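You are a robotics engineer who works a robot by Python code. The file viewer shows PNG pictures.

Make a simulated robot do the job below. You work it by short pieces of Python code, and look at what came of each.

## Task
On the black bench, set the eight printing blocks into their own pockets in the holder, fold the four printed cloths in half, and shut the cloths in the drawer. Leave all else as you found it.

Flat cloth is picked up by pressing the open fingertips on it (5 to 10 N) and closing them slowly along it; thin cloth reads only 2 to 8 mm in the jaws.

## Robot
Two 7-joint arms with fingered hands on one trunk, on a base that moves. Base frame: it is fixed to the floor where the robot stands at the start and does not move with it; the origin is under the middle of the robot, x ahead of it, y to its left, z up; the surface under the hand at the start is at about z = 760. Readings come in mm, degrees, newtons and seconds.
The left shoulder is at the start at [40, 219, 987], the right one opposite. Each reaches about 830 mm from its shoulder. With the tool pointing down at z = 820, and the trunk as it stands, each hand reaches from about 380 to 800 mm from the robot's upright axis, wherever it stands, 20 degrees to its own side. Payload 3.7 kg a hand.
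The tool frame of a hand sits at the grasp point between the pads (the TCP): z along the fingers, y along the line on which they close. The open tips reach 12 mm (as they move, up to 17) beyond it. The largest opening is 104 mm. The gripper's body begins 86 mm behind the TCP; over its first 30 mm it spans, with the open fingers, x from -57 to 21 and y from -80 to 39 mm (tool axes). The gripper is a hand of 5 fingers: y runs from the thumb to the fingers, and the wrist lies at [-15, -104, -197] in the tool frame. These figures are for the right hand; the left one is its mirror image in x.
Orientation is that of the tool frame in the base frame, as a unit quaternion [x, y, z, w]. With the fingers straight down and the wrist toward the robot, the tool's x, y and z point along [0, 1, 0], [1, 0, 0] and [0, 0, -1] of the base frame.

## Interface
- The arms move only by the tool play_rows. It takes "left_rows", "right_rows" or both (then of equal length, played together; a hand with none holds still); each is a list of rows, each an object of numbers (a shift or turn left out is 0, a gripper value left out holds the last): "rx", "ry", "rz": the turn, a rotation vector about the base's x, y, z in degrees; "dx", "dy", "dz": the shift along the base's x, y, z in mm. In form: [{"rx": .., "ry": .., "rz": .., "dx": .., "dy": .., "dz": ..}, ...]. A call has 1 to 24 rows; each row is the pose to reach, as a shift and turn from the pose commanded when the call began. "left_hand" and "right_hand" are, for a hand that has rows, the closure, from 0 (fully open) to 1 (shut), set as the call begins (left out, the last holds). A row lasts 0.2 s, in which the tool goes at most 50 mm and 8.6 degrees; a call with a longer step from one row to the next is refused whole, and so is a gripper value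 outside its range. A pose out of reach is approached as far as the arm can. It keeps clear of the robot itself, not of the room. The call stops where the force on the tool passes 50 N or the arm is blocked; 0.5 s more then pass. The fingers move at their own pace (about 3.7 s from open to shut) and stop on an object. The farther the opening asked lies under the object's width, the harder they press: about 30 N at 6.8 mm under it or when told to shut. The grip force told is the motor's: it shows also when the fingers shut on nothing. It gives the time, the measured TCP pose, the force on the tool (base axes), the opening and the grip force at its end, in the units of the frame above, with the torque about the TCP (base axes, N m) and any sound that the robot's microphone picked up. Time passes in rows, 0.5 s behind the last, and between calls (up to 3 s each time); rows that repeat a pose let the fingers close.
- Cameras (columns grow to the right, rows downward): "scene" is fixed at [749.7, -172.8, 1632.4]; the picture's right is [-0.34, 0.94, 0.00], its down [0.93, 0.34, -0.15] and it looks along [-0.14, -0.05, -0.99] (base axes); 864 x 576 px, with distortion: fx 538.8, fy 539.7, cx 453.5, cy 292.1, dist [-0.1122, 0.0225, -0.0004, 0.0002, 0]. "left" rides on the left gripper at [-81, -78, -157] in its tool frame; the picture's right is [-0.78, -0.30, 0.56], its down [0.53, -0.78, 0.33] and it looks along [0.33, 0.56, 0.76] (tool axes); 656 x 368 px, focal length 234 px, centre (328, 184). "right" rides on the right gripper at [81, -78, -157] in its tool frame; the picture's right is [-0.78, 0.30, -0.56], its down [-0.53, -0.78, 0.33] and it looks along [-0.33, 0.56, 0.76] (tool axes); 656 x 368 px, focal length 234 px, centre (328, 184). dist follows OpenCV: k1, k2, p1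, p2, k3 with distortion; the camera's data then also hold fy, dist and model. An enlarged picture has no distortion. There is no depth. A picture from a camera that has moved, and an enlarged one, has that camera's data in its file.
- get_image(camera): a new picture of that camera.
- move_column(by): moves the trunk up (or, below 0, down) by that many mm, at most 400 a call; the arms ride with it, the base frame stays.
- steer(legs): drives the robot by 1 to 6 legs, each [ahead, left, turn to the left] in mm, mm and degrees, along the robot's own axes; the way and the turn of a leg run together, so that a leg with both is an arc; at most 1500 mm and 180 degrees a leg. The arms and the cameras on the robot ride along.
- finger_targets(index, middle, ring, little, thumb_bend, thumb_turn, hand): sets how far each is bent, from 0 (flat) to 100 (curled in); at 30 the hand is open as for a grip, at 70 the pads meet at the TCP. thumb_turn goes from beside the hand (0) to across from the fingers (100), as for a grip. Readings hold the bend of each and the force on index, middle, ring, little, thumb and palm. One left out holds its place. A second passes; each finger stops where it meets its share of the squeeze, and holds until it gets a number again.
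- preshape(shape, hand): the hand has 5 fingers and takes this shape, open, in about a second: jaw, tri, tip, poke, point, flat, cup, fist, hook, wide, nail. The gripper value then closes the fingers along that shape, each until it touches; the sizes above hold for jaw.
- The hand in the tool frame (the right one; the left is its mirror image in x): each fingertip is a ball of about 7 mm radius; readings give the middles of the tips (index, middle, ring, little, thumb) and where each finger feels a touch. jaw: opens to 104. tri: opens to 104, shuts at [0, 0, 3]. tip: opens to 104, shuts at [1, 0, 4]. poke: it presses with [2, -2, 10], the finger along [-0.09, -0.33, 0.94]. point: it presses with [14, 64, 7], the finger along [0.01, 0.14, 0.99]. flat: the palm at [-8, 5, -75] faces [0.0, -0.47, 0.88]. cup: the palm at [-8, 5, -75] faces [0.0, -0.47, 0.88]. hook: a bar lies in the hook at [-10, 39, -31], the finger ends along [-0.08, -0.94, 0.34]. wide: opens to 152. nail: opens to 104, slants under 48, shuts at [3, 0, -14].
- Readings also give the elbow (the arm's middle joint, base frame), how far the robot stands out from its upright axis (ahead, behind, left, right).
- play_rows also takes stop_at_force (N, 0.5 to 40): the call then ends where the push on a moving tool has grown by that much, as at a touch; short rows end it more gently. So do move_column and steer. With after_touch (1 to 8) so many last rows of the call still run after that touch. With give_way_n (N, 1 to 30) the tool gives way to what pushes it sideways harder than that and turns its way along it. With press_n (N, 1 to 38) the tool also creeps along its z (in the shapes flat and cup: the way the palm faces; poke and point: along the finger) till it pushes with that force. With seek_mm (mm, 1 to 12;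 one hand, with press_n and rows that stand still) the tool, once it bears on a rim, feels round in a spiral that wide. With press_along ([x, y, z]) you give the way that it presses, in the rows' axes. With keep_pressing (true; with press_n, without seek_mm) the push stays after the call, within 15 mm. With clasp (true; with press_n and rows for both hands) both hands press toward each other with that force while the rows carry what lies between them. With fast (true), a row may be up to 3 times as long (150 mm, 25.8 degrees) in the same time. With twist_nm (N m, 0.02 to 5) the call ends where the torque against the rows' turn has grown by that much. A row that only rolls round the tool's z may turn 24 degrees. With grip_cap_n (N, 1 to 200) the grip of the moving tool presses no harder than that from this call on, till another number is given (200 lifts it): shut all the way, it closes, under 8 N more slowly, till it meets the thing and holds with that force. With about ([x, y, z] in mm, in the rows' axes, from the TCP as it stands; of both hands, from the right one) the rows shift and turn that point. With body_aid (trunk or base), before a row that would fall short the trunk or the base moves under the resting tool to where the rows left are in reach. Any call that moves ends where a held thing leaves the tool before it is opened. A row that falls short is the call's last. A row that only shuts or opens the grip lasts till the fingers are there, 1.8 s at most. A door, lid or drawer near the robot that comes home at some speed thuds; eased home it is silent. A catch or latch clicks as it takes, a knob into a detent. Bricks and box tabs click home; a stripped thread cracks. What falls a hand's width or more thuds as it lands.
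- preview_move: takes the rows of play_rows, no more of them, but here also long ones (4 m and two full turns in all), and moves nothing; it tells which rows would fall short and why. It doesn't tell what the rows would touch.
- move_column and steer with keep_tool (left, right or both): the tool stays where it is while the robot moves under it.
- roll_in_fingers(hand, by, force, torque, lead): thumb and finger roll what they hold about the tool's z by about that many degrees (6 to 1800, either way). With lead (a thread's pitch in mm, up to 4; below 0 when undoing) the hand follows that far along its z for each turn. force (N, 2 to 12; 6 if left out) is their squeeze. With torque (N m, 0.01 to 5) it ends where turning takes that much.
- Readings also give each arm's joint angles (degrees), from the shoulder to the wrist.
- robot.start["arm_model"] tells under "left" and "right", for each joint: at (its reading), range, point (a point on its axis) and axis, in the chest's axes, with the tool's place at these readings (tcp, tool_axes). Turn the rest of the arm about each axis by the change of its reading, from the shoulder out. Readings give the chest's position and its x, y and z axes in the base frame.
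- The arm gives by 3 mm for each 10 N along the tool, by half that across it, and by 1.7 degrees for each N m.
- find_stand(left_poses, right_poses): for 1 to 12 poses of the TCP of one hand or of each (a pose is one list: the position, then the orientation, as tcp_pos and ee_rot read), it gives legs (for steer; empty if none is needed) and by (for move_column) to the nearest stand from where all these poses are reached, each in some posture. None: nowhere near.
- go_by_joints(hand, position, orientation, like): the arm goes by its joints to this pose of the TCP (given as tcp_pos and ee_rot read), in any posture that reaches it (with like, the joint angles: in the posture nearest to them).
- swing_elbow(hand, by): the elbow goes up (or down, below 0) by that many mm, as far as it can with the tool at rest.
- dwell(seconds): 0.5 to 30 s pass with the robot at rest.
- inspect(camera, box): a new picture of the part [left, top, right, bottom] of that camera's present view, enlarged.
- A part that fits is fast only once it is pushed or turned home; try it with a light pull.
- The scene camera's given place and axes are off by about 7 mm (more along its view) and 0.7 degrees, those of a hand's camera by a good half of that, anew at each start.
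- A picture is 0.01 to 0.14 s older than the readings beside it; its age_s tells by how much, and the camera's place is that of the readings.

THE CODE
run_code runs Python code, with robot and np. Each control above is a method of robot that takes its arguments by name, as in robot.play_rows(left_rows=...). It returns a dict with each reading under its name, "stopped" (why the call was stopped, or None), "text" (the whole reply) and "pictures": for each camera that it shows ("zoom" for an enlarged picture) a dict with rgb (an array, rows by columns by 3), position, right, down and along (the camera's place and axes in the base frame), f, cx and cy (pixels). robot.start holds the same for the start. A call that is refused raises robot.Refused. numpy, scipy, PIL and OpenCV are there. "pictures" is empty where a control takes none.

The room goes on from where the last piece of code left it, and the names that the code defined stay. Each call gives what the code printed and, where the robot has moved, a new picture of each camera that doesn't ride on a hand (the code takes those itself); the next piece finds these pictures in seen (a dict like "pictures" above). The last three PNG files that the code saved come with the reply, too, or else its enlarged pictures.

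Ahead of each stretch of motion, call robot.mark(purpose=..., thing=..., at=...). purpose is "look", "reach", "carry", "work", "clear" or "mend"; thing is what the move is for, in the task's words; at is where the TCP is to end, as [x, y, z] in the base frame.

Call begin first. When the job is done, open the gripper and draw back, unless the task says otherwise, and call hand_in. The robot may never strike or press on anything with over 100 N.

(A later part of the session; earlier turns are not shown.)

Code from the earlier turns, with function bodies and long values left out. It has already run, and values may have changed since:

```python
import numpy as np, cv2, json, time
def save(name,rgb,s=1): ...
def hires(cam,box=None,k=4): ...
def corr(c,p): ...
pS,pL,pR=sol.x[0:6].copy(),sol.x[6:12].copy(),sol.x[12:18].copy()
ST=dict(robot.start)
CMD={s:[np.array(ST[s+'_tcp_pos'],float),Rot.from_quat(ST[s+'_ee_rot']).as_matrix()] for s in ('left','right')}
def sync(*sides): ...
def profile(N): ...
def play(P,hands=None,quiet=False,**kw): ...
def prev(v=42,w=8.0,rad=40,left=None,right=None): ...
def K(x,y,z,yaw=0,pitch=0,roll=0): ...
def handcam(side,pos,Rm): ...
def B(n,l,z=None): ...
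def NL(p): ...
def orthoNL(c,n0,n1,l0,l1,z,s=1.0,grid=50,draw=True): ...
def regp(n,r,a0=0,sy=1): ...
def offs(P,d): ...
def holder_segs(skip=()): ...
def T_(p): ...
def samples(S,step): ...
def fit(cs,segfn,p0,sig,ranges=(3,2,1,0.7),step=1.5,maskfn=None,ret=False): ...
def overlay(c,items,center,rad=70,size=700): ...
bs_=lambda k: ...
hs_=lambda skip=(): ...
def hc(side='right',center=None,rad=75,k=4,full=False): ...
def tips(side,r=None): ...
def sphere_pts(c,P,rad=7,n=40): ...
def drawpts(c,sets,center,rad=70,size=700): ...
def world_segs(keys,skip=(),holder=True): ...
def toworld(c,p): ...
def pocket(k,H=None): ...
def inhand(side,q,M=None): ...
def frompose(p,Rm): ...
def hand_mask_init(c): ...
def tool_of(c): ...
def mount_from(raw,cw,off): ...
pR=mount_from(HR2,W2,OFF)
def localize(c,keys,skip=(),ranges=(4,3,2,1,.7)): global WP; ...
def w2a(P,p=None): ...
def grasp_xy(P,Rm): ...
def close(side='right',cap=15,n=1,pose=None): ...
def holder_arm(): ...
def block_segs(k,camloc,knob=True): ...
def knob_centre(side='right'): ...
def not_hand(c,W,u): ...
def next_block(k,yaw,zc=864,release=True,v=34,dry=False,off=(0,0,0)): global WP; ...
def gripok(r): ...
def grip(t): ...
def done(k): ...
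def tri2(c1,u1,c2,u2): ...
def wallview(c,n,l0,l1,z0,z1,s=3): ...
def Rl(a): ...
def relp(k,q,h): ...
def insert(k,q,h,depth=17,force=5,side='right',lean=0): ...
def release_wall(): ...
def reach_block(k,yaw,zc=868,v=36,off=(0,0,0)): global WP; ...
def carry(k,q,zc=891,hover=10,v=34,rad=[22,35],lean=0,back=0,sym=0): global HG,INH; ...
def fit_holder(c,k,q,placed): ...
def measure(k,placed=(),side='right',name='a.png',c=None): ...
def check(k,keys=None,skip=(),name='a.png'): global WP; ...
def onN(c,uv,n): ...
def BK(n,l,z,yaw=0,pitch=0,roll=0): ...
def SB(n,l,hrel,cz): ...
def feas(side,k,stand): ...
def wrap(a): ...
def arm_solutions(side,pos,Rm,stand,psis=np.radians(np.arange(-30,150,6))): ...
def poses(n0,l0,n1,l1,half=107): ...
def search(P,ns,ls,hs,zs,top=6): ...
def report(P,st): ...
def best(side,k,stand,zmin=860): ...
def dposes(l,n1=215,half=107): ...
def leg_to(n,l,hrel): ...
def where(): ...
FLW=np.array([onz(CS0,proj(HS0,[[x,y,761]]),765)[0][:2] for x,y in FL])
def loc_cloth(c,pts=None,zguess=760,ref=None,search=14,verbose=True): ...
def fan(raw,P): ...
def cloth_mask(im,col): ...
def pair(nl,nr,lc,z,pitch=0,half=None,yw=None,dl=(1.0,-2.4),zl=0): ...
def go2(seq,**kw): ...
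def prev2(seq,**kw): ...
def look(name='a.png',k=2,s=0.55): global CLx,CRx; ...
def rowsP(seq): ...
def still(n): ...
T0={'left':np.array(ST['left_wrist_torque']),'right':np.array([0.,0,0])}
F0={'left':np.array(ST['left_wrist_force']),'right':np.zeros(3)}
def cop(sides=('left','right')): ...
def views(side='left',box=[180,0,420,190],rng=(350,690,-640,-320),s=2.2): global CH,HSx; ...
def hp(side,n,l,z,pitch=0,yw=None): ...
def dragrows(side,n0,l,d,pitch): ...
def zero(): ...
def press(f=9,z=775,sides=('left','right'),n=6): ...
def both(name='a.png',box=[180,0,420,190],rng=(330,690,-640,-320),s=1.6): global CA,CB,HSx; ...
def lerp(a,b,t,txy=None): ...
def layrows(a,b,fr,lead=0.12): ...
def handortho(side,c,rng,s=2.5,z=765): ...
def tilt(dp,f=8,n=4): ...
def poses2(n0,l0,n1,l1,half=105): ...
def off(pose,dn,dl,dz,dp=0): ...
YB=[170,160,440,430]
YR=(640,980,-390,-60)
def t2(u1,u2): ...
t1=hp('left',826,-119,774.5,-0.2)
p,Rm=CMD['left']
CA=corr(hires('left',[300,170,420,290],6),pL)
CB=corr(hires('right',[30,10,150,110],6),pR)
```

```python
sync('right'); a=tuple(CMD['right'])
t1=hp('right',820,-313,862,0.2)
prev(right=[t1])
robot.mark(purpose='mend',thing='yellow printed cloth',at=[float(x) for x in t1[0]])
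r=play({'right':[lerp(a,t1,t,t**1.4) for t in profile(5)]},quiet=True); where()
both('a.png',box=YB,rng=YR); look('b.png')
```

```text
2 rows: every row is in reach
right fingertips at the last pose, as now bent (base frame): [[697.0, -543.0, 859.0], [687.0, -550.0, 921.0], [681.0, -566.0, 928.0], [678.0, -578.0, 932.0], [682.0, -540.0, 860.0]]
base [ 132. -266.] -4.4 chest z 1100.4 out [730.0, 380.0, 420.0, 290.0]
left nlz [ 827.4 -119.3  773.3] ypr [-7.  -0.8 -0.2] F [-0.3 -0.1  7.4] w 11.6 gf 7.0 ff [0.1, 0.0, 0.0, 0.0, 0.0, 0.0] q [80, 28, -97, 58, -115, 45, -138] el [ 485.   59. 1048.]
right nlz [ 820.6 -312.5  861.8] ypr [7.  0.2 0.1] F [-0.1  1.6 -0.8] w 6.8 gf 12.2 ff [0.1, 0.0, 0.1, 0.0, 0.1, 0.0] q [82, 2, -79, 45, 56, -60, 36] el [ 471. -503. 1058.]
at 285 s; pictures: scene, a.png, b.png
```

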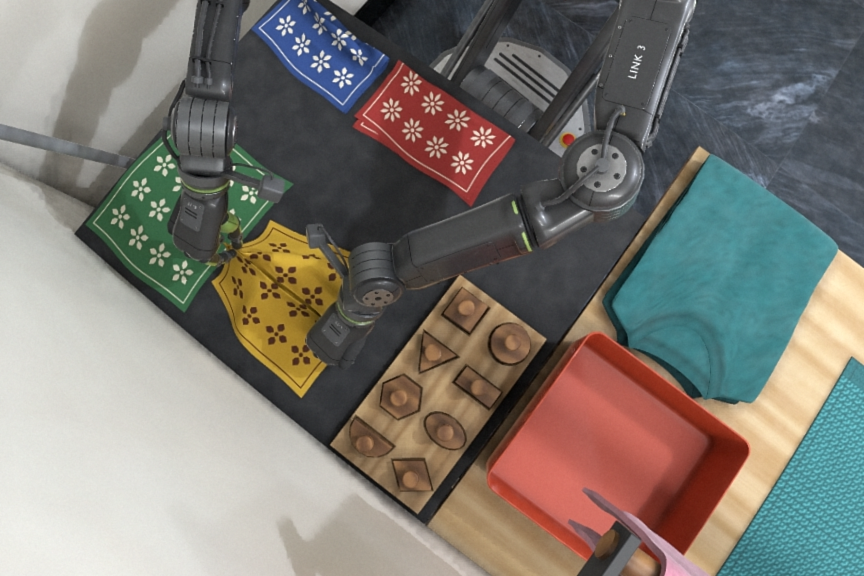

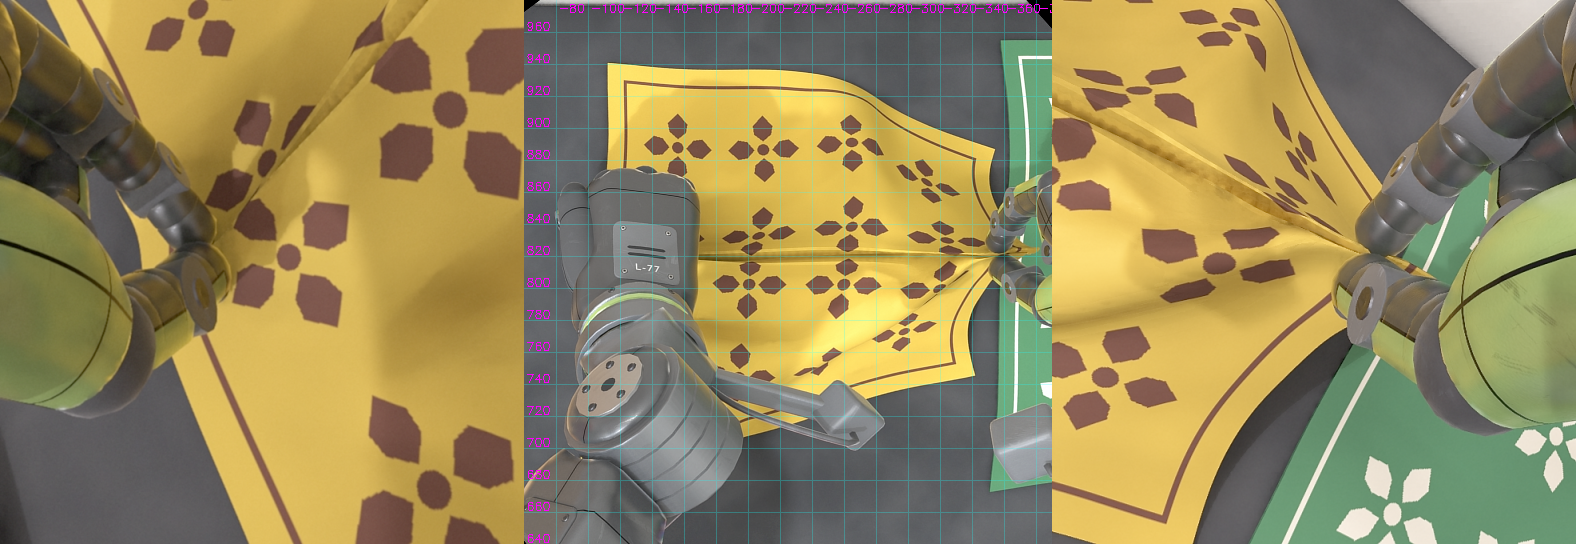

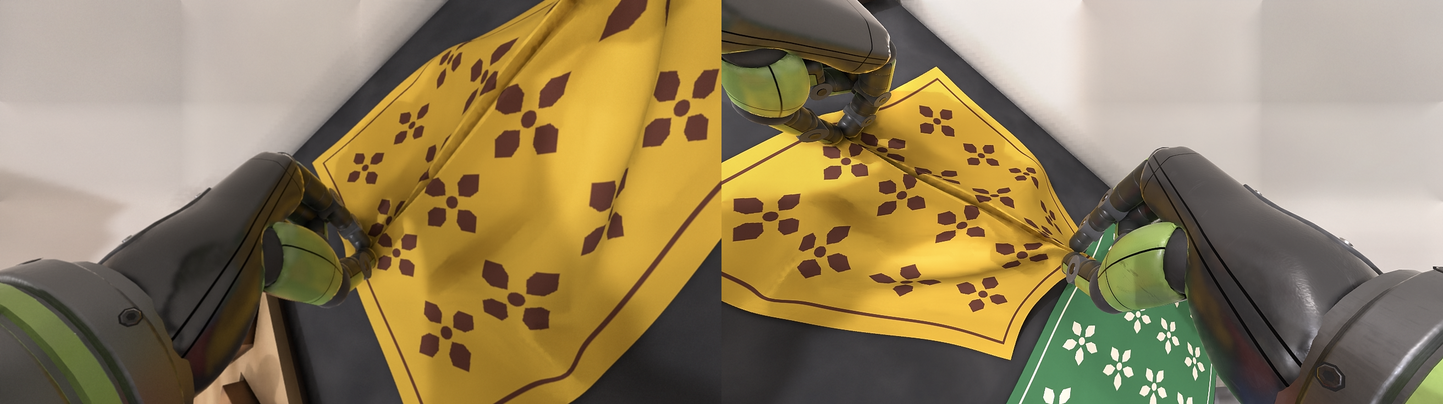

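```python
sync('left'); a=tuple(CMD['left'])
t0=hp('left',825,-134,802,-0.2)
prev(left=[t0,hp('left',825,-134,775,-0.2)])
robot.mark(purpose='mend',thing='yellow printed cloth',at=[float(x) for x in B(825,-134,775)])
r=play({'left':[off(a,0,0,4),off(a,0,0,12),lerp(a,t0,0.75,0.1),lerp(a,t0,0.95,0.5),lerp(a,t0,1,0.9),t0]},hands={'left':0.62},quiet=True); where()
F0['left']=np.array(ST['left_wrist_force']); T0['left']=np.array(ST['left_wrist_torque'])
both('a.png',box=YB,rng=YR)
CA=corr(hires('left',[300,150,440,290],5),pL); CB=corr(hires('right',[60,50,240,190],4),pR)
save('b.png',(np.hstack([cv2.resize(CA['rgb'],(700,700)),cv2.resize(CB['rgb'],(900,700))])/255.)**0.7*255)
```

```text
1 rows: every row is in reach
left fingertips at the last pose, as now bent (base frame): [[750.0, -376.0, 768.0], [748.0, -364.0, 829.0], [754.0, -348.0, 835.0], [758.0, -337.0, 840.0], [740.0, -369.0, 769.0]]
base [ 132. -266.] -4.4 chest z 1100.4 out [740.0, 380.0, 420.0, 290.0]
left nlz [ 823.3 -133.5  797. ] ypr [-7.1 -0.7  0.2] F [ 0.3 -0.3  0.3] w 39.5 gf 0.0 ff [0.0, 0.0, 0.1, 0.0, 0.0, 0.0] q [83, 28, -97, 62, -116, 49, -136] el [ 487.   59. 1061.]
right nlz [ 820.6 -312.9  861.4] ypr [7.  0.2 0.1] F [-0.   0.1 -0.2] w 6.7 gf 11.8 ff [0.0, 0.0, 0.1, 0.1, 0.0, 0.0] q [82, 3, -79, 46, 56, -60, 36] el [ 470. -504. 1058.]
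at 286 s; pictures: scene, a.png, b.png
```

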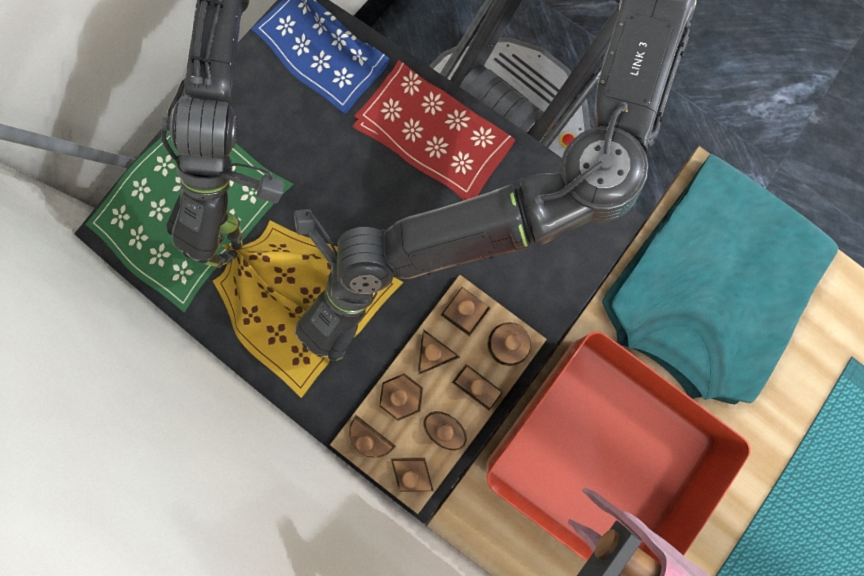

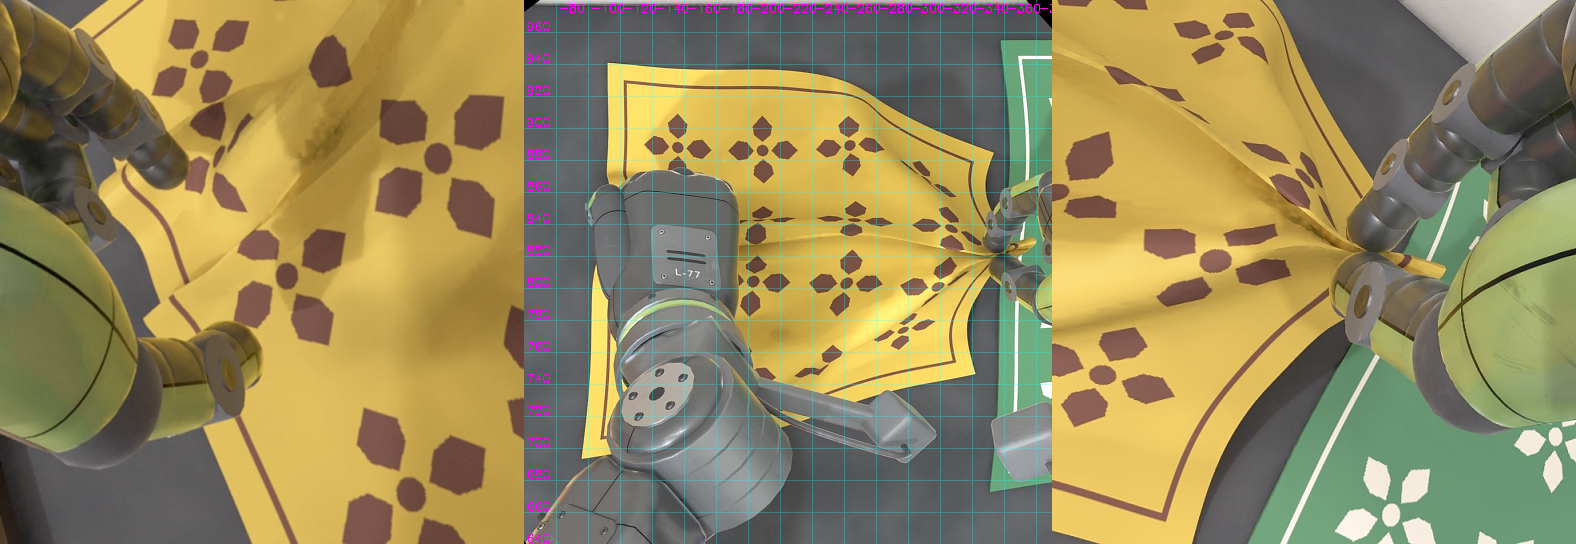

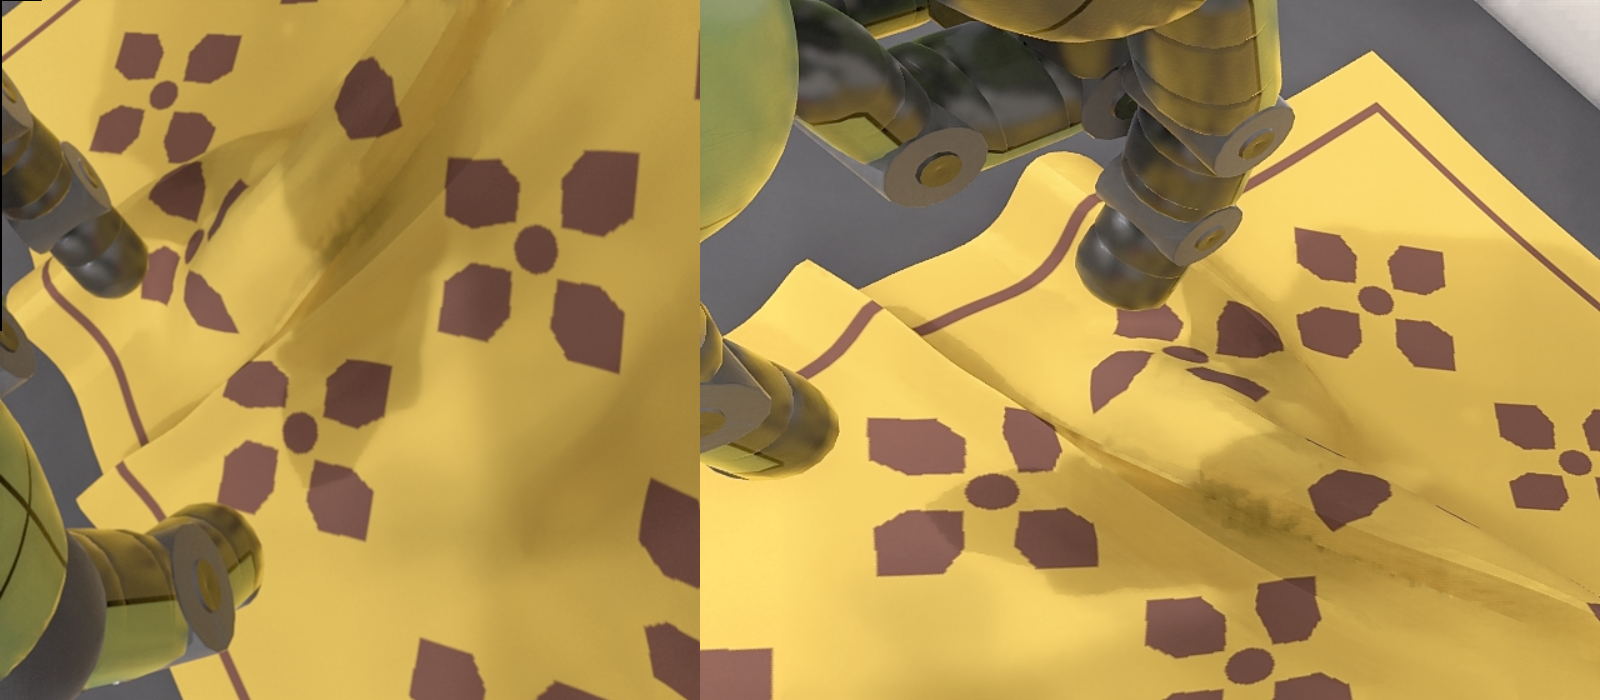

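```python
def t2(u1,u2,w1=700,h1=700,w2=900,h2=700):
    u1=np.array(u1)*np.array([CA['rgb'].shape[1]/w1,CA['rgb'].shape[0]/h1]); u2=(np.array(u2)-[w1,0])*np.array([CB['rgb'].shape[1]/w2,CB['rgb'].shape[0]/h2])
    X,e=tri2(CA,u1,CB,u2); return np.r_[NL(X),X[2]].round(1),round(e,1)
for nm,u1,u2 in (('near flower',(300,433),(992,492)),('far flower',(195,245),(1186,353)),('crest1 line',(120,465),(878,303)),('crest1 edge',(77,498),(807,260)),('crest2 line',(45,272),(1095,200)),('row1 flower',(163,95),(1376,300)),('col2 near',(535,249),(1250,666)),('far fl near petal tip',(238,333),(1093,411)),('near fl left petal tip',(218,503),(868,419))):
    print(nm,t2(u1,u2))
print(NL(FLW[0]))
```

```text
near flower (array([ 817.6, -137.1,  748.6]), np.float64(2.3))
far flower (array([ 855.7, -142.4,  763.7]), np.float64(1.7))
crest1 line (array([ 830.4, -105.2,  759. ]), np.float64(2.2))
crest1 edge (array([826.5, -98.5, 767.4]), np.float64(2.6))
crest2 line (array([ 860.2, -120.4,  783. ]), np.float64(2.6))
row1 flower (array([ 901. , -149.2,  749.3]), np.float64(2.1))
col2 near (array([ 813.4, -192.8,  762.9]), np.float64(1.5))
far fl near petal tip (array([ 837.6, -139.2,  757.9]), np.float64(1.9))
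near fl left petal tip (array([ 815.2, -116.8,  751.2]), np.float64(2.4))
[ 906.05121707 -143.84281447]
at 286 s; pictures: none, as the robot has not moved
```

```python
sync('left'); a=tuple(CMD['left'])
t0=hp('left',827,-119.5,795,-0.5); t1=hp('left',827,-119.5,781,-0.5)
robot.mark(purpose='mend',thing='yellow printed cloth',at=[float(x) for x in B(827,-119.5,775)])
r=play({'left':[lerp(a,t0,0.35),lerp(a,t0,0.8),t0,lerp(t0,t1,0.35),lerp(t0,t1,0.75),t1]},hands={'left':0.79},quiet=True); where()
F0['left']=np.array(ST['left_wrist_force']); T0['left']=np.array(ST['left_wrist_torque'])
print(ST['left_fingertips'],ST['clock'])
def zz():
    global CA,CB
    CA=corr(hires('left',[300,150,440,290],5),pL); CB=corr(hires('right',[60,50,240,190],4),pR)
    save('b.png',(np.hstack([cv2.resize(CA['rgb'],(700,700)),cv2.resize(CB['rgb'],(900,700))])/255.)**0.7*255)
zz()
```

```text
base [ 132. -266.] -4.4 chest z 1100.4 out [740.0, 380.0, 420.0, 290.0]
left nlz [ 827.8 -119.5  781.1] ypr [-7.1 -0.5 -0.2] F [ 0.2 -0.7  0.4] w 19.8 gf 0.1 ff [0.1, 0.0, 0.0, 0.1, 0.0, 0.0] q [81, 28, -97, 60, -116, 46, -138] el [ 485.   63. 1053.]
right nlz [ 820.4 -312.6  861.5] ypr [7.  0.2 0.1] F [-0.2  0.4 -0.2] w 6.7 gf 12.2 ff [0.0, 0.1, 0.1, 0.0, 0.0, 0.1] q [82, 3, -79, 46, 56, -60, 36] el [ 470. -504. 1058.]
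[[-0.2, 17.6, 3.3], [8.8, -3.8, -47.4], [25.8, -6.6, -55.1], [36.3, -6.7, -62.0], [-0.3, -18.7, 2.8]] 287.8
at 288 s; pictures: scene, b.png
```

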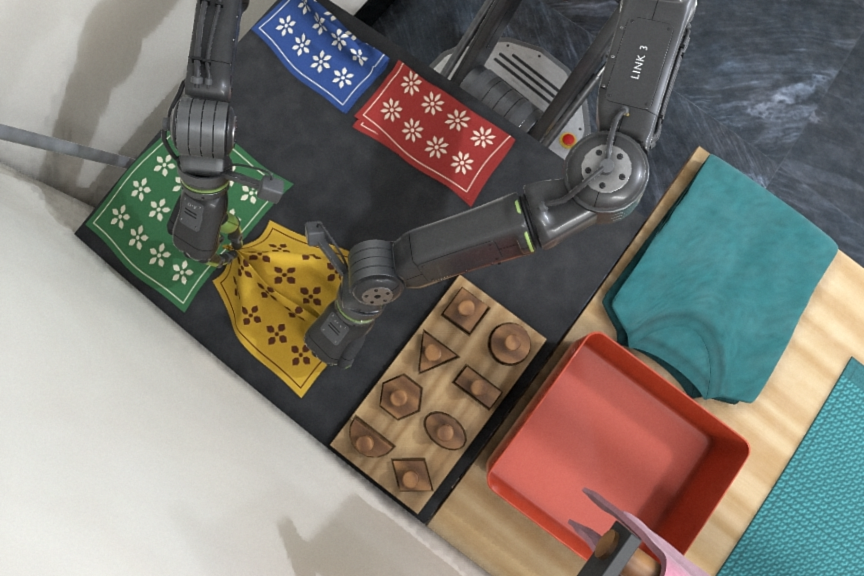

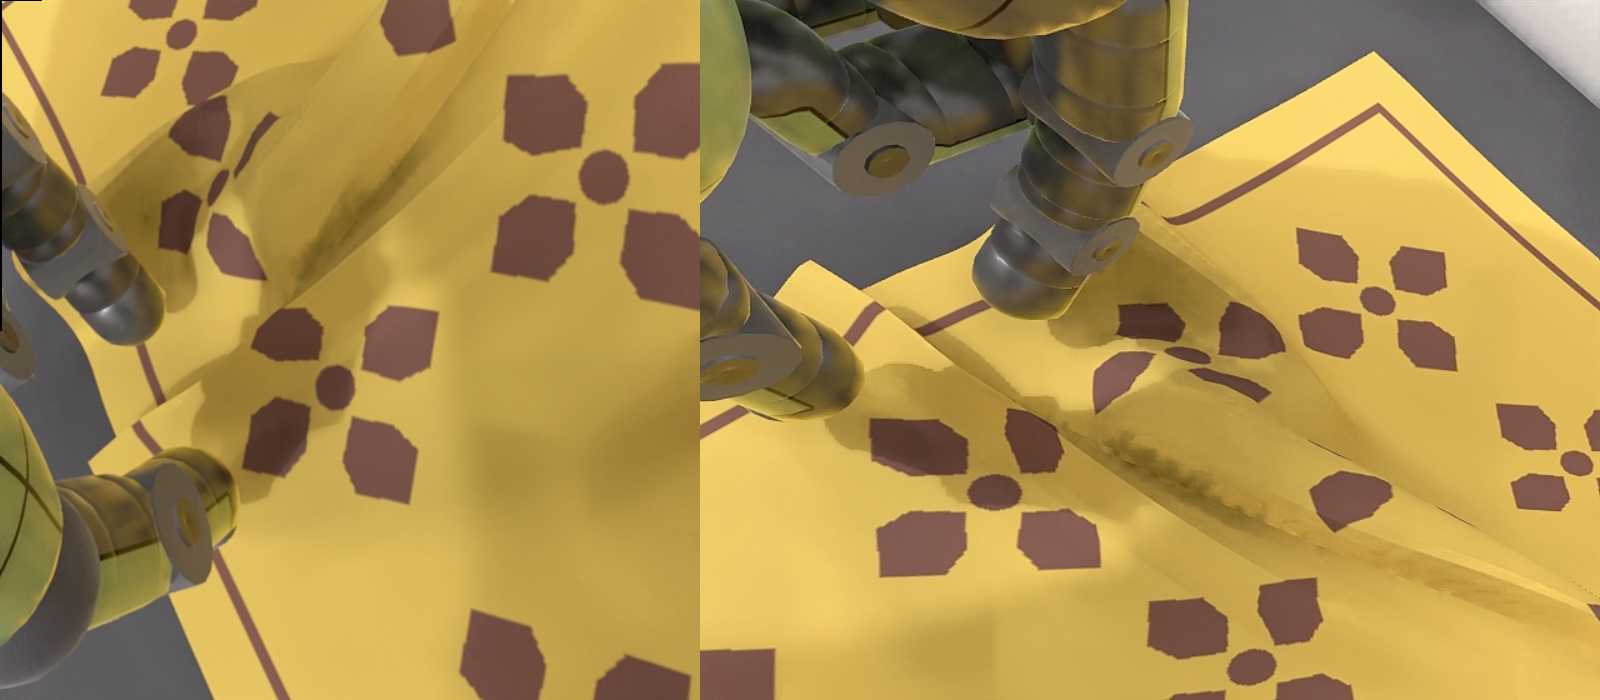

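```python
robot.mark(purpose='work',thing='yellow printed cloth',at=[float(x) for x in B(821,-121,775)])
t1=hp('left',827.5,-121.5,774.5,-0.5)
r=play({'left':[lerp(tuple(CMD['left']),t1,0.5,1)]+[t1]*3},press_n=7,quiet=True); where(); cp=cop(('left',))
print(ST['left_fingertips'],ST['clock'])
zz()
```

```text
base [ 132. -266.] -4.4 chest z 1100.3 out [730.0, 380.0, 420.0, 290.0]
left nlz [ 828.8 -121.5  775. ] ypr [-7.  -0.1 -0.2] F [-1.   1.3  8.4] w 20.5 gf 0.1 ff [0.0, 0.1, 0.1, 0.1, 0.1, 0.1] q [80, 27, -97, 59, -116, 45, -138] el [ 486.   59. 1048.]
right nlz [ 820.1 -312.4  861.6] ypr [7.  0.2 0.1] F [-0.3  0.2 -0.2] w 6.7 gf 11.9 ff [0.1, 0.0, 0.0, 0.0, 0.0, 0.0] q [81, 2, -79, 45, 56, -60, 36] el [ 470. -503. 1057.]
left F [-0.6  2.2  8. ] T [-0.06 -0.07 -0.01] centre of pressure n,l [10. -4.]
[[0.1, 16.3, 3.8], [8.8, -3.8, -47.4], [25.8, -6.6, -55.1], [36.3, -6.7, -62.0], [1.3, -19.1, 3.2]] 289.1
at 289 s; pictures: scene, b.png
```

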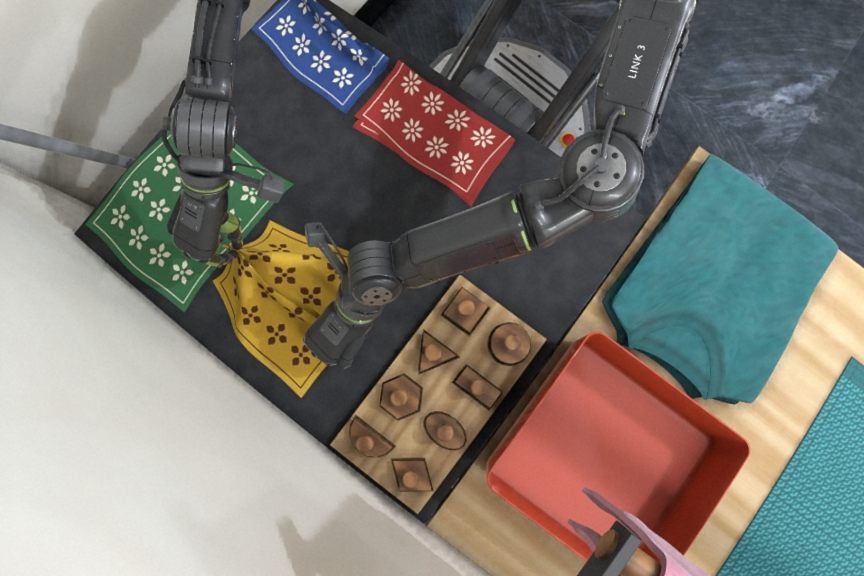

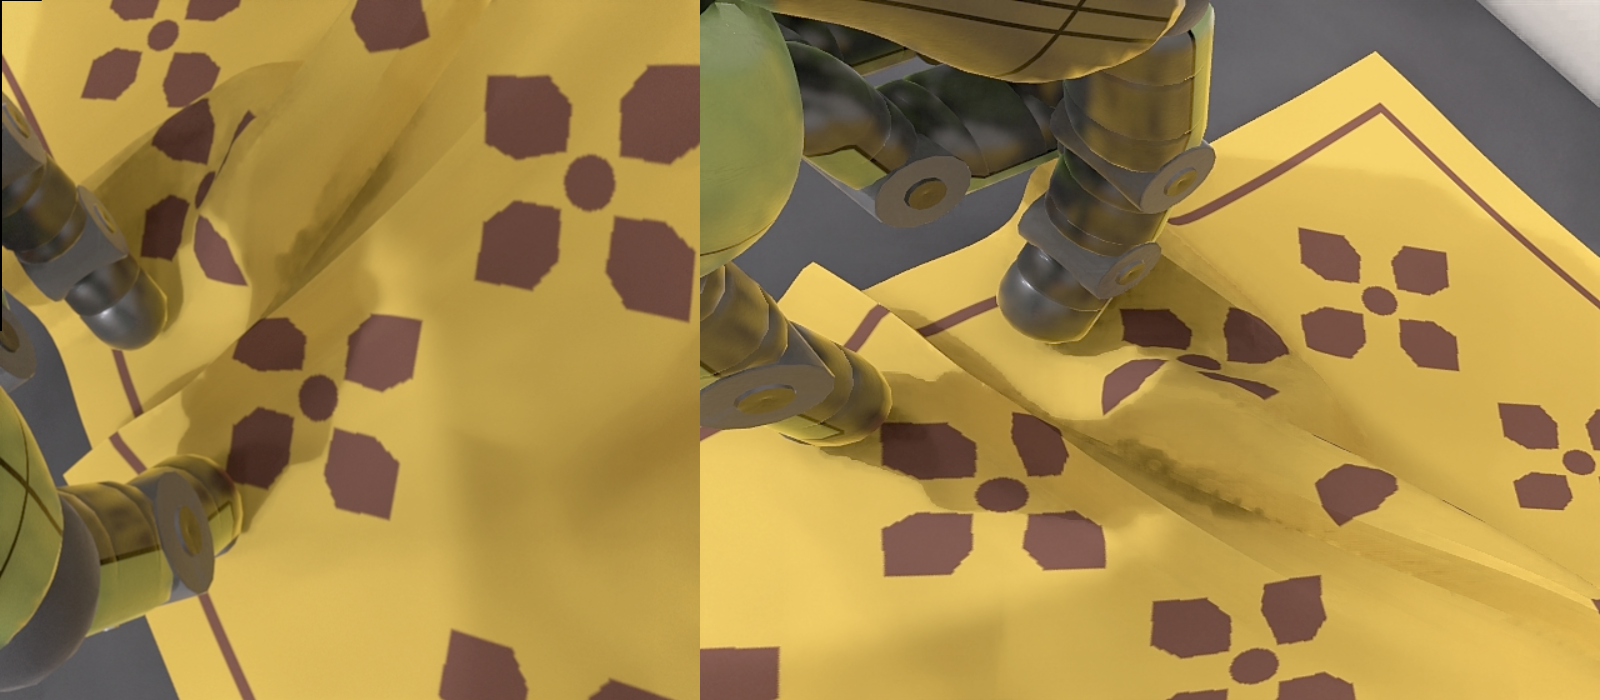

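```python
a=tuple(CMD['left'])
r=play({'left':[off(a,dn,0,0,dp) for dn,dp in ((-2,-0.2),(-4,-0.4),(-6,-0.5),(-7,-0.6),(-7,-0.6),(-7,-0.6))]},hands={'left':1.0},press_n=7,grip_cap_n=7.5,quiet=True); where(); cop(('left',))
print(ST['left_fingertips'],ST['clock'])
zz()
```

```text
base [ 132. -266.] -4.4 chest z 1100.6 out [730.0, 380.0, 420.0, 290.0]
left nlz [ 823.8 -121.9  775.8] ypr [-7.  -0.2 -0.1] F [3.9 0.4 6.8] w 0.8 gf 7.6 ff [0.0, 0.0, 0.2, 0.0, 0.0, 0.0] q [80, 28, -98, 61, -117, 46, -136] el [ 484.   64. 1050.]
right nlz [ 820.6 -313.   861.6] ypr [7.  0.2 0.1] F [-0.1  0.4 -0.4] w 6.7 gf 12.3 ff [0.0, 0.1, 0.1, 0.0, 0.1, 0.0] q [82, 3, -79, 46, 56, -60, 36] el [ 470. -504. 1058.]
left F [ 3.8 -0.1  6.4] T [-0.13 -0.11  0.01] centre of pressure n,l [ 23. -14.]
[[-1.2, 14.1, 5.3], [8.7, -2.2, -49.9], [25.5, -7.8, -57.6], [35.2, -7.7, -65.0], [-1.4, 0.3, 1.9]] 290.8
at 291 s; pictures: scene, b.png
```

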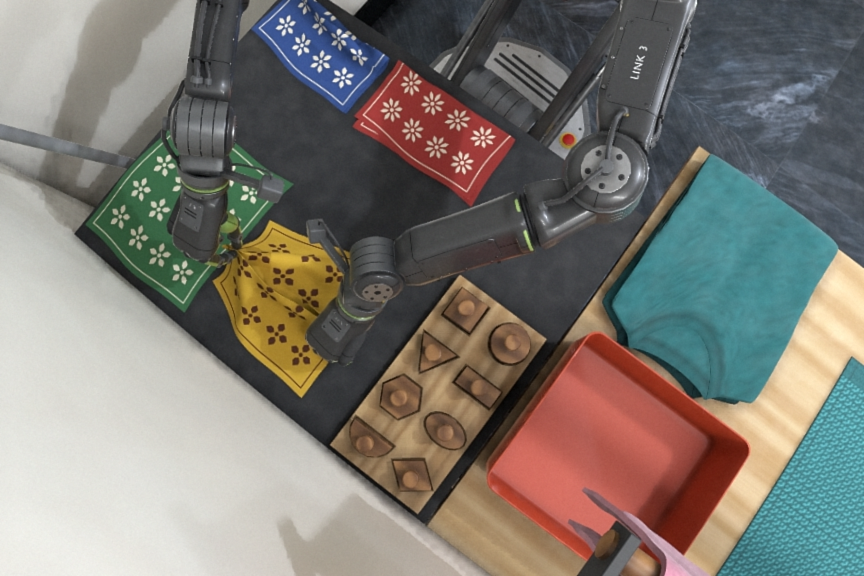

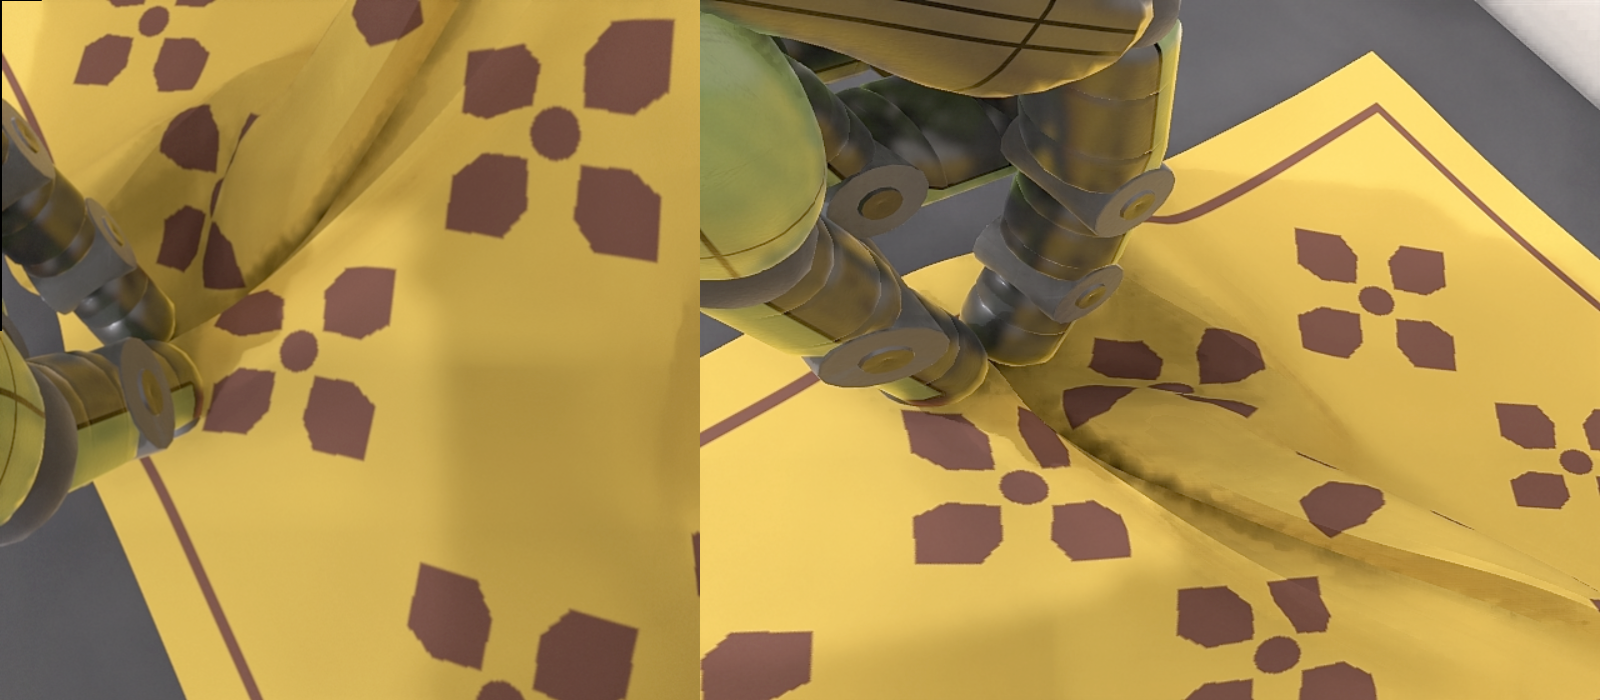

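```python
robot.mark(purpose='mend',thing='yellow printed cloth',at=[float(x) for x in CMD['left'][0]])
a=tuple(CMD['left'])
r=play({'left':[off(a,dn,0,0,dp) for dn,dp in ((0.5,0.2),(1,0.4),(1.5,0.5),(2,0.5),(2,0.5))]},hands={'left':0.76},quiet=True); where(); cop(('left',))
print(ST['left_fingertips'],ST['clock'])
zz()
```

```text
base [ 132. -266.] -4.4 chest z 1100.6 out [730.0, 380.0, 420.0, 290.0]
left nlz [ 823.5 -121.8  774.1] ypr [-7.  -0.5 -0.4] F [ 2.2 -0.1  4.5] w 26.0 gf 7.3 ff [0.0, 0.0, 0.0, 0.1, 0.0, 0.1] q [80, 28, -97, 60, -117, 46, -136] el [ 484.   63. 1049.]
right nlz [ 820.4 -312.8  861.4] ypr [7.  0.2 0.1] F [-0.3  0.5 -0.2] w 6.7 gf 12.0 ff [0.0, 0.0, 0.0, 0.0, 0.0, 0.0] q [81, 2, -79, 45, 56, -60, 36] el [ 471. -503. 1057.]
left F [ 2.1 -0.1  4.1] T [-0.06 -0.04  0.01] centre of pressure n,l [ 15. -10.]
[[-0.6, 15.6, 3.5], [7.8, -3.0, -49.0], [24.3, -6.9, -56.7], [35.0, -8.3, -63.3], [0.0, -17.1, 1.7]] 293.1
at 294 s; pictures: scene, b.png
```

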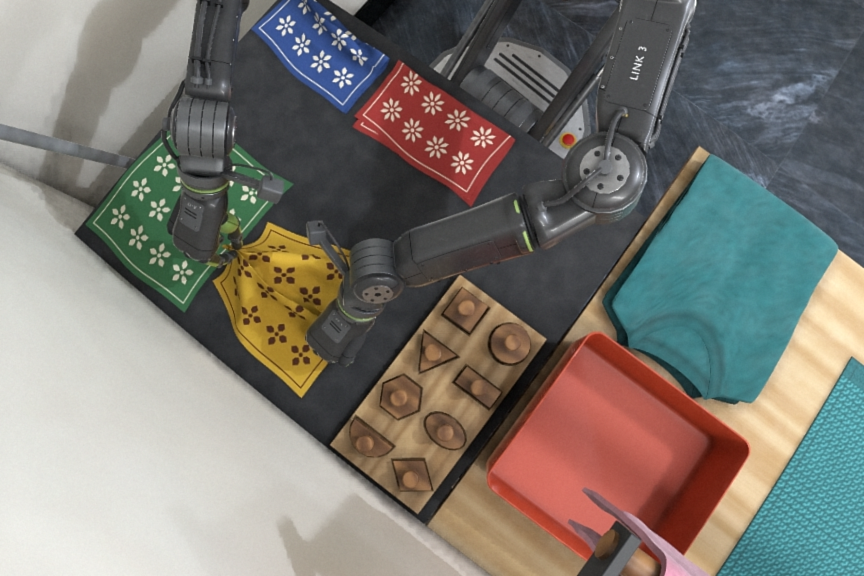

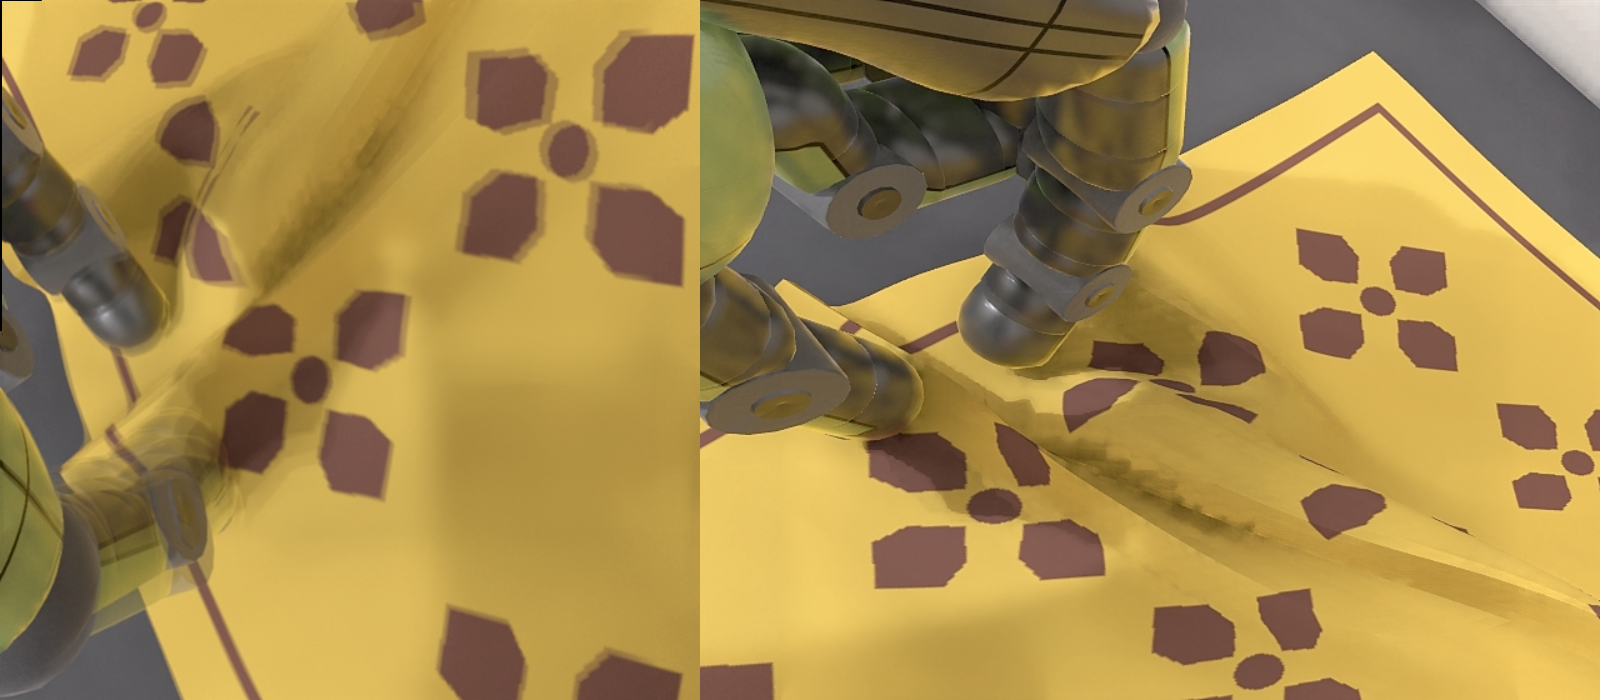

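```python
zz()
```

```text
at 294 s; pictures: b.png
```

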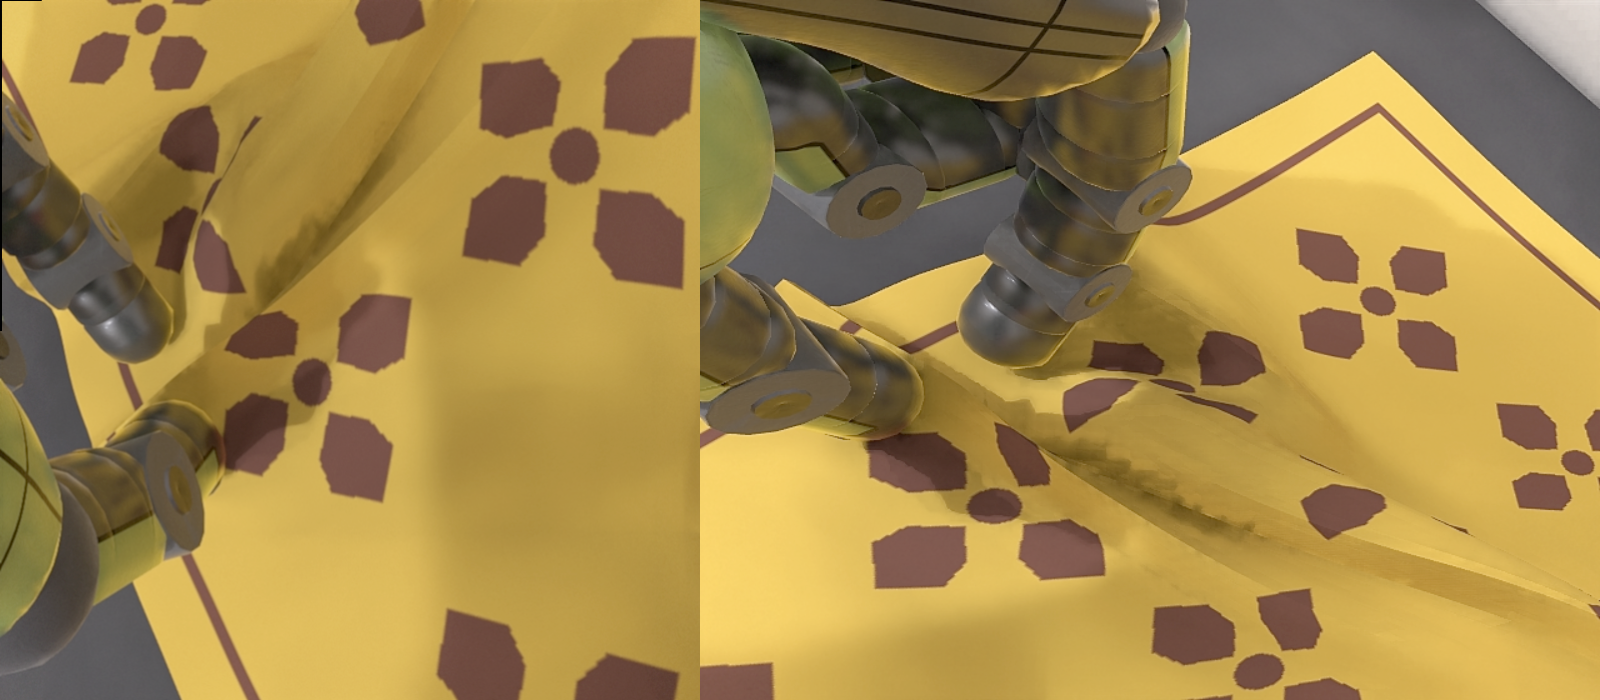

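```python
sync('left'); a=tuple(CMD['left'])
robot.mark(purpose='mend',thing='yellow printed cloth',at=[float(x) for x in B(840,-122,775)])
r=play({'left':[off(a,0,0,7),off(a,0,0,20),off(a,3,0,31)]},quiet=True); sync('left'); a=tuple(CMD['left'])
t0=hp('left',840,-122,803,1.3); t1=hp('left',840,-122,782,1.3)
r=play({'left':[lerp(a,t0,0.4),lerp(a,t0,0.8),t0,t0,t0,lerp(t0,t1,0.35),lerp(t0,t1,0.75),t1]},hands={'left':0.5},quiet=True); where()
F0['left']=np.array(ST['left_wrist_force']); T0['left']=np.array(ST['left_wrist_torque'])
print(ST['left_fingertips'],ST['clock'])
def zz():
    global CA,CB
    CA=corr(hires('left',[285,150,435,310],4),pL); CB=corr(hires('right',[60,50,240,190],4),pR)
    save('b.png',(np.hstack([cv2.resize(CA['rgb'],(700,700)),cv2.resize(CB['rgb'],(900,700))])/255.)**0.7*255)
zz()
```

```text
base [ 132. -266.] -4.4 chest z 1100.3 out [740.0, 380.0, 410.0, 290.0]
left nlz [ 839.6 -121.5  781.6] ypr [-7.   1.3  0.3] F [ 0.2 -0.4  0.2] w 49.4 gf 0.0 ff [0.1, 0.0, 0.1, 0.0, 0.0, 0.0] q [80, 27, -97, 57, -117, 44, -138] el [ 488.   54. 1050.]
right nlz [ 820.7 -312.7  861.4] ypr [7.  0.2 0.1] F [-0.3  0.2 -0.3] w 6.7 gf 12.2 ff [0.0, 0.0, 0.1, 0.1, 0.0, 0.0] q [82, 3, -79, 46, 56, -60, 36] el [ 470. -504. 1058.]
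[[-0.1, 32.5, 3.9], [9.1, -3.1, -46.1], [23.8, -6.2, -55.7], [35.8, -8.0, -61.5], [-0.1, -33.2, 3.5]] 296.6
at 297 s; pictures: scene, b.png
```

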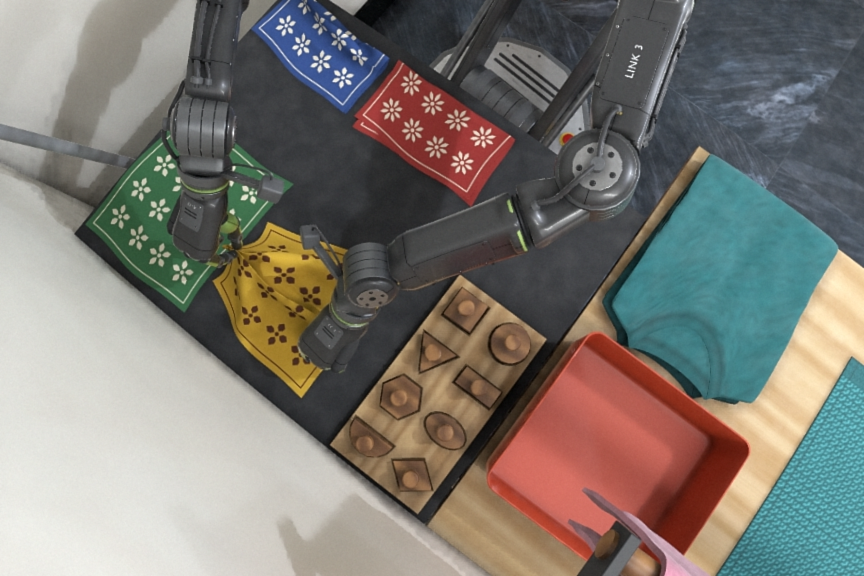

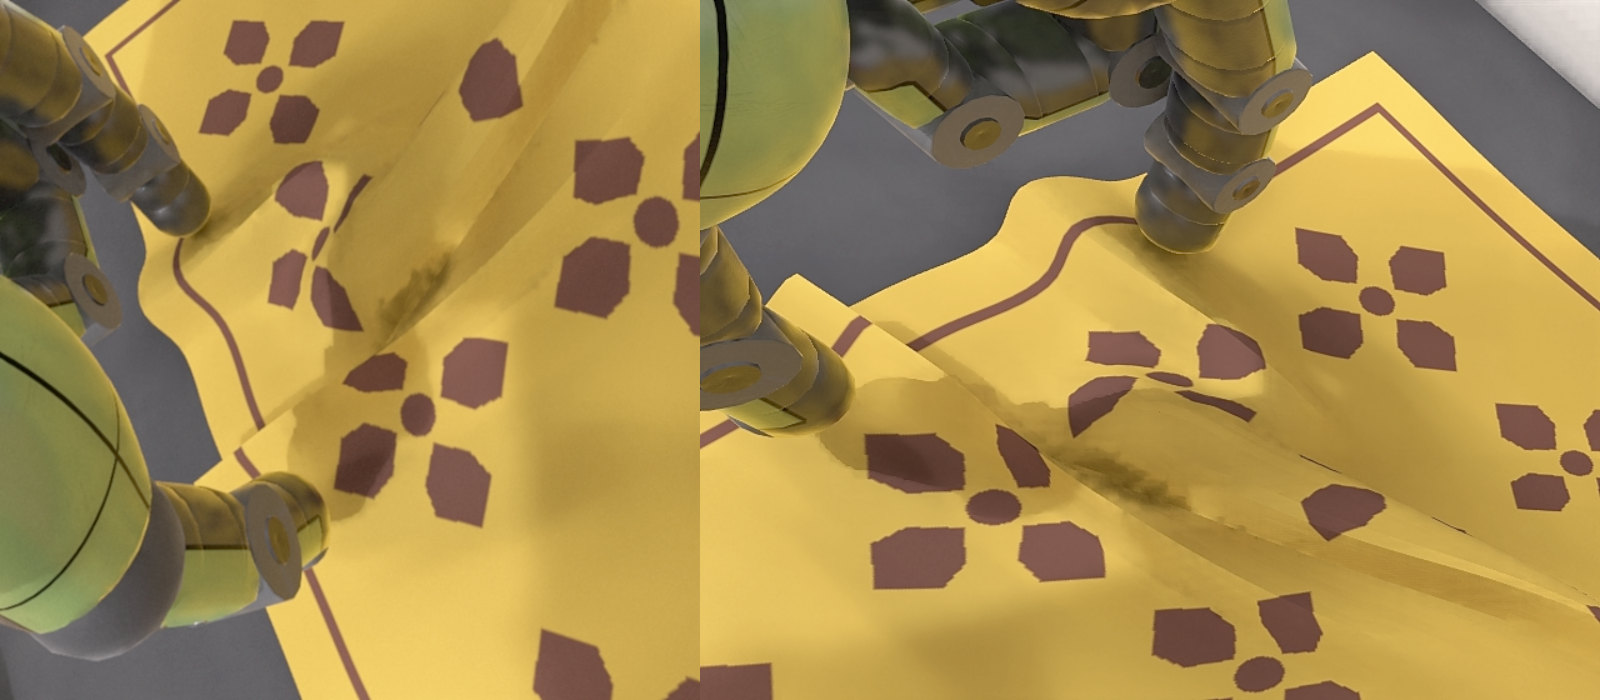

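```python
robot.mark(purpose='work',thing='yellow printed cloth',at=[float(x) for x in B(822,-122,775)])
t1=hp('left',839.5,-123,774.5,0.6)
r=play({'left':[lerp(tuple(CMD['left']),t1,0.5,1)]+[t1]*3},press_n=7,quiet=True); where(); cp=cop(('left',))
a=tuple(CMD['left'])
r=play({'left':[off(a,dn,0,0,dp) for dn,dp in ((-3,0),(-6,0),(-9,0),(-12,0),(-14,0),(-14,0))]},hands={'left':0.77},press_n=7,grip_cap_n=12,quiet=True); where(); cop(('left',))
print(ST['left_fingertips'],ST['clock'])
zz()
```

```text
base [ 132. -266.] -4.4 chest z 1100.4 out [750.0, 380.0, 400.0, 290.0]
left nlz [ 840.4 -123.3  774.7] ypr [-7.   0.6  0. ] F [ 0.  -0.1  8.5] w 52.1 gf 0.2 ff [0.0, 0.1, 0.0, 0.0, 0.2, 0.1] q [80, 25, -97, 55, -115, 44, -140] el [ 489.   47. 1046.]
right nlz [ 820.2 -312.7  861.5] ypr [7.  0.2 0.1] F [-0.3  0.1 -0.4] w 6.7 gf 11.7 ff [0.0, 0.0, 0.0, 0.0, 0.1, 0.0] q [81, 2, -79, 45, 56, -60, 36] el [ 471. -503. 1057.]
left F [-0.1  0.3  8.3] T [0.11 0.23 0.01] centre of pressure n,l [-30.   4.]
base [ 132. -266.] -4.4 chest z 1100.5 out [730.0, 380.0, 420.0, 290.0]
left nlz [ 826.6 -123.5  773.5] ypr [-7.1  0.9 -0. ] F [ 0.4 -0.2  7.5] w 15.4 gf 2.3 ff [0.1, 0.0, 0.0, 0.0, 1.2, 0.1] q [80, 28, -98, 61, -119, 44, -135] el [ 485.   62. 1048.]
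right nlz [ 820.1 -312.8  861.8] ypr [7.  0.2 0.1] F [-0.1  0.3 -0.1] w 6.7 gf 12.5 ff [0.0, 0.1, 0.0, 0.0, 0.0, 0.0] q [82, 3, -79, 46, 56, -60, 36] el [ 471. -504. 1057.]
left F [0.2 0.1 7.3] T [0.07 0.01 0.02] centre of pressure n,l [-4.  8.]
[[-1.3, 9.2, 1.2], [8.6, -3.2, -56.7], [25.5, -7.0, -63.2], [36.0, -8.1, -69.1], [-0.2, -11.0, 1.9]] 299.6
at 300 s; pictures: scene, b.png
```

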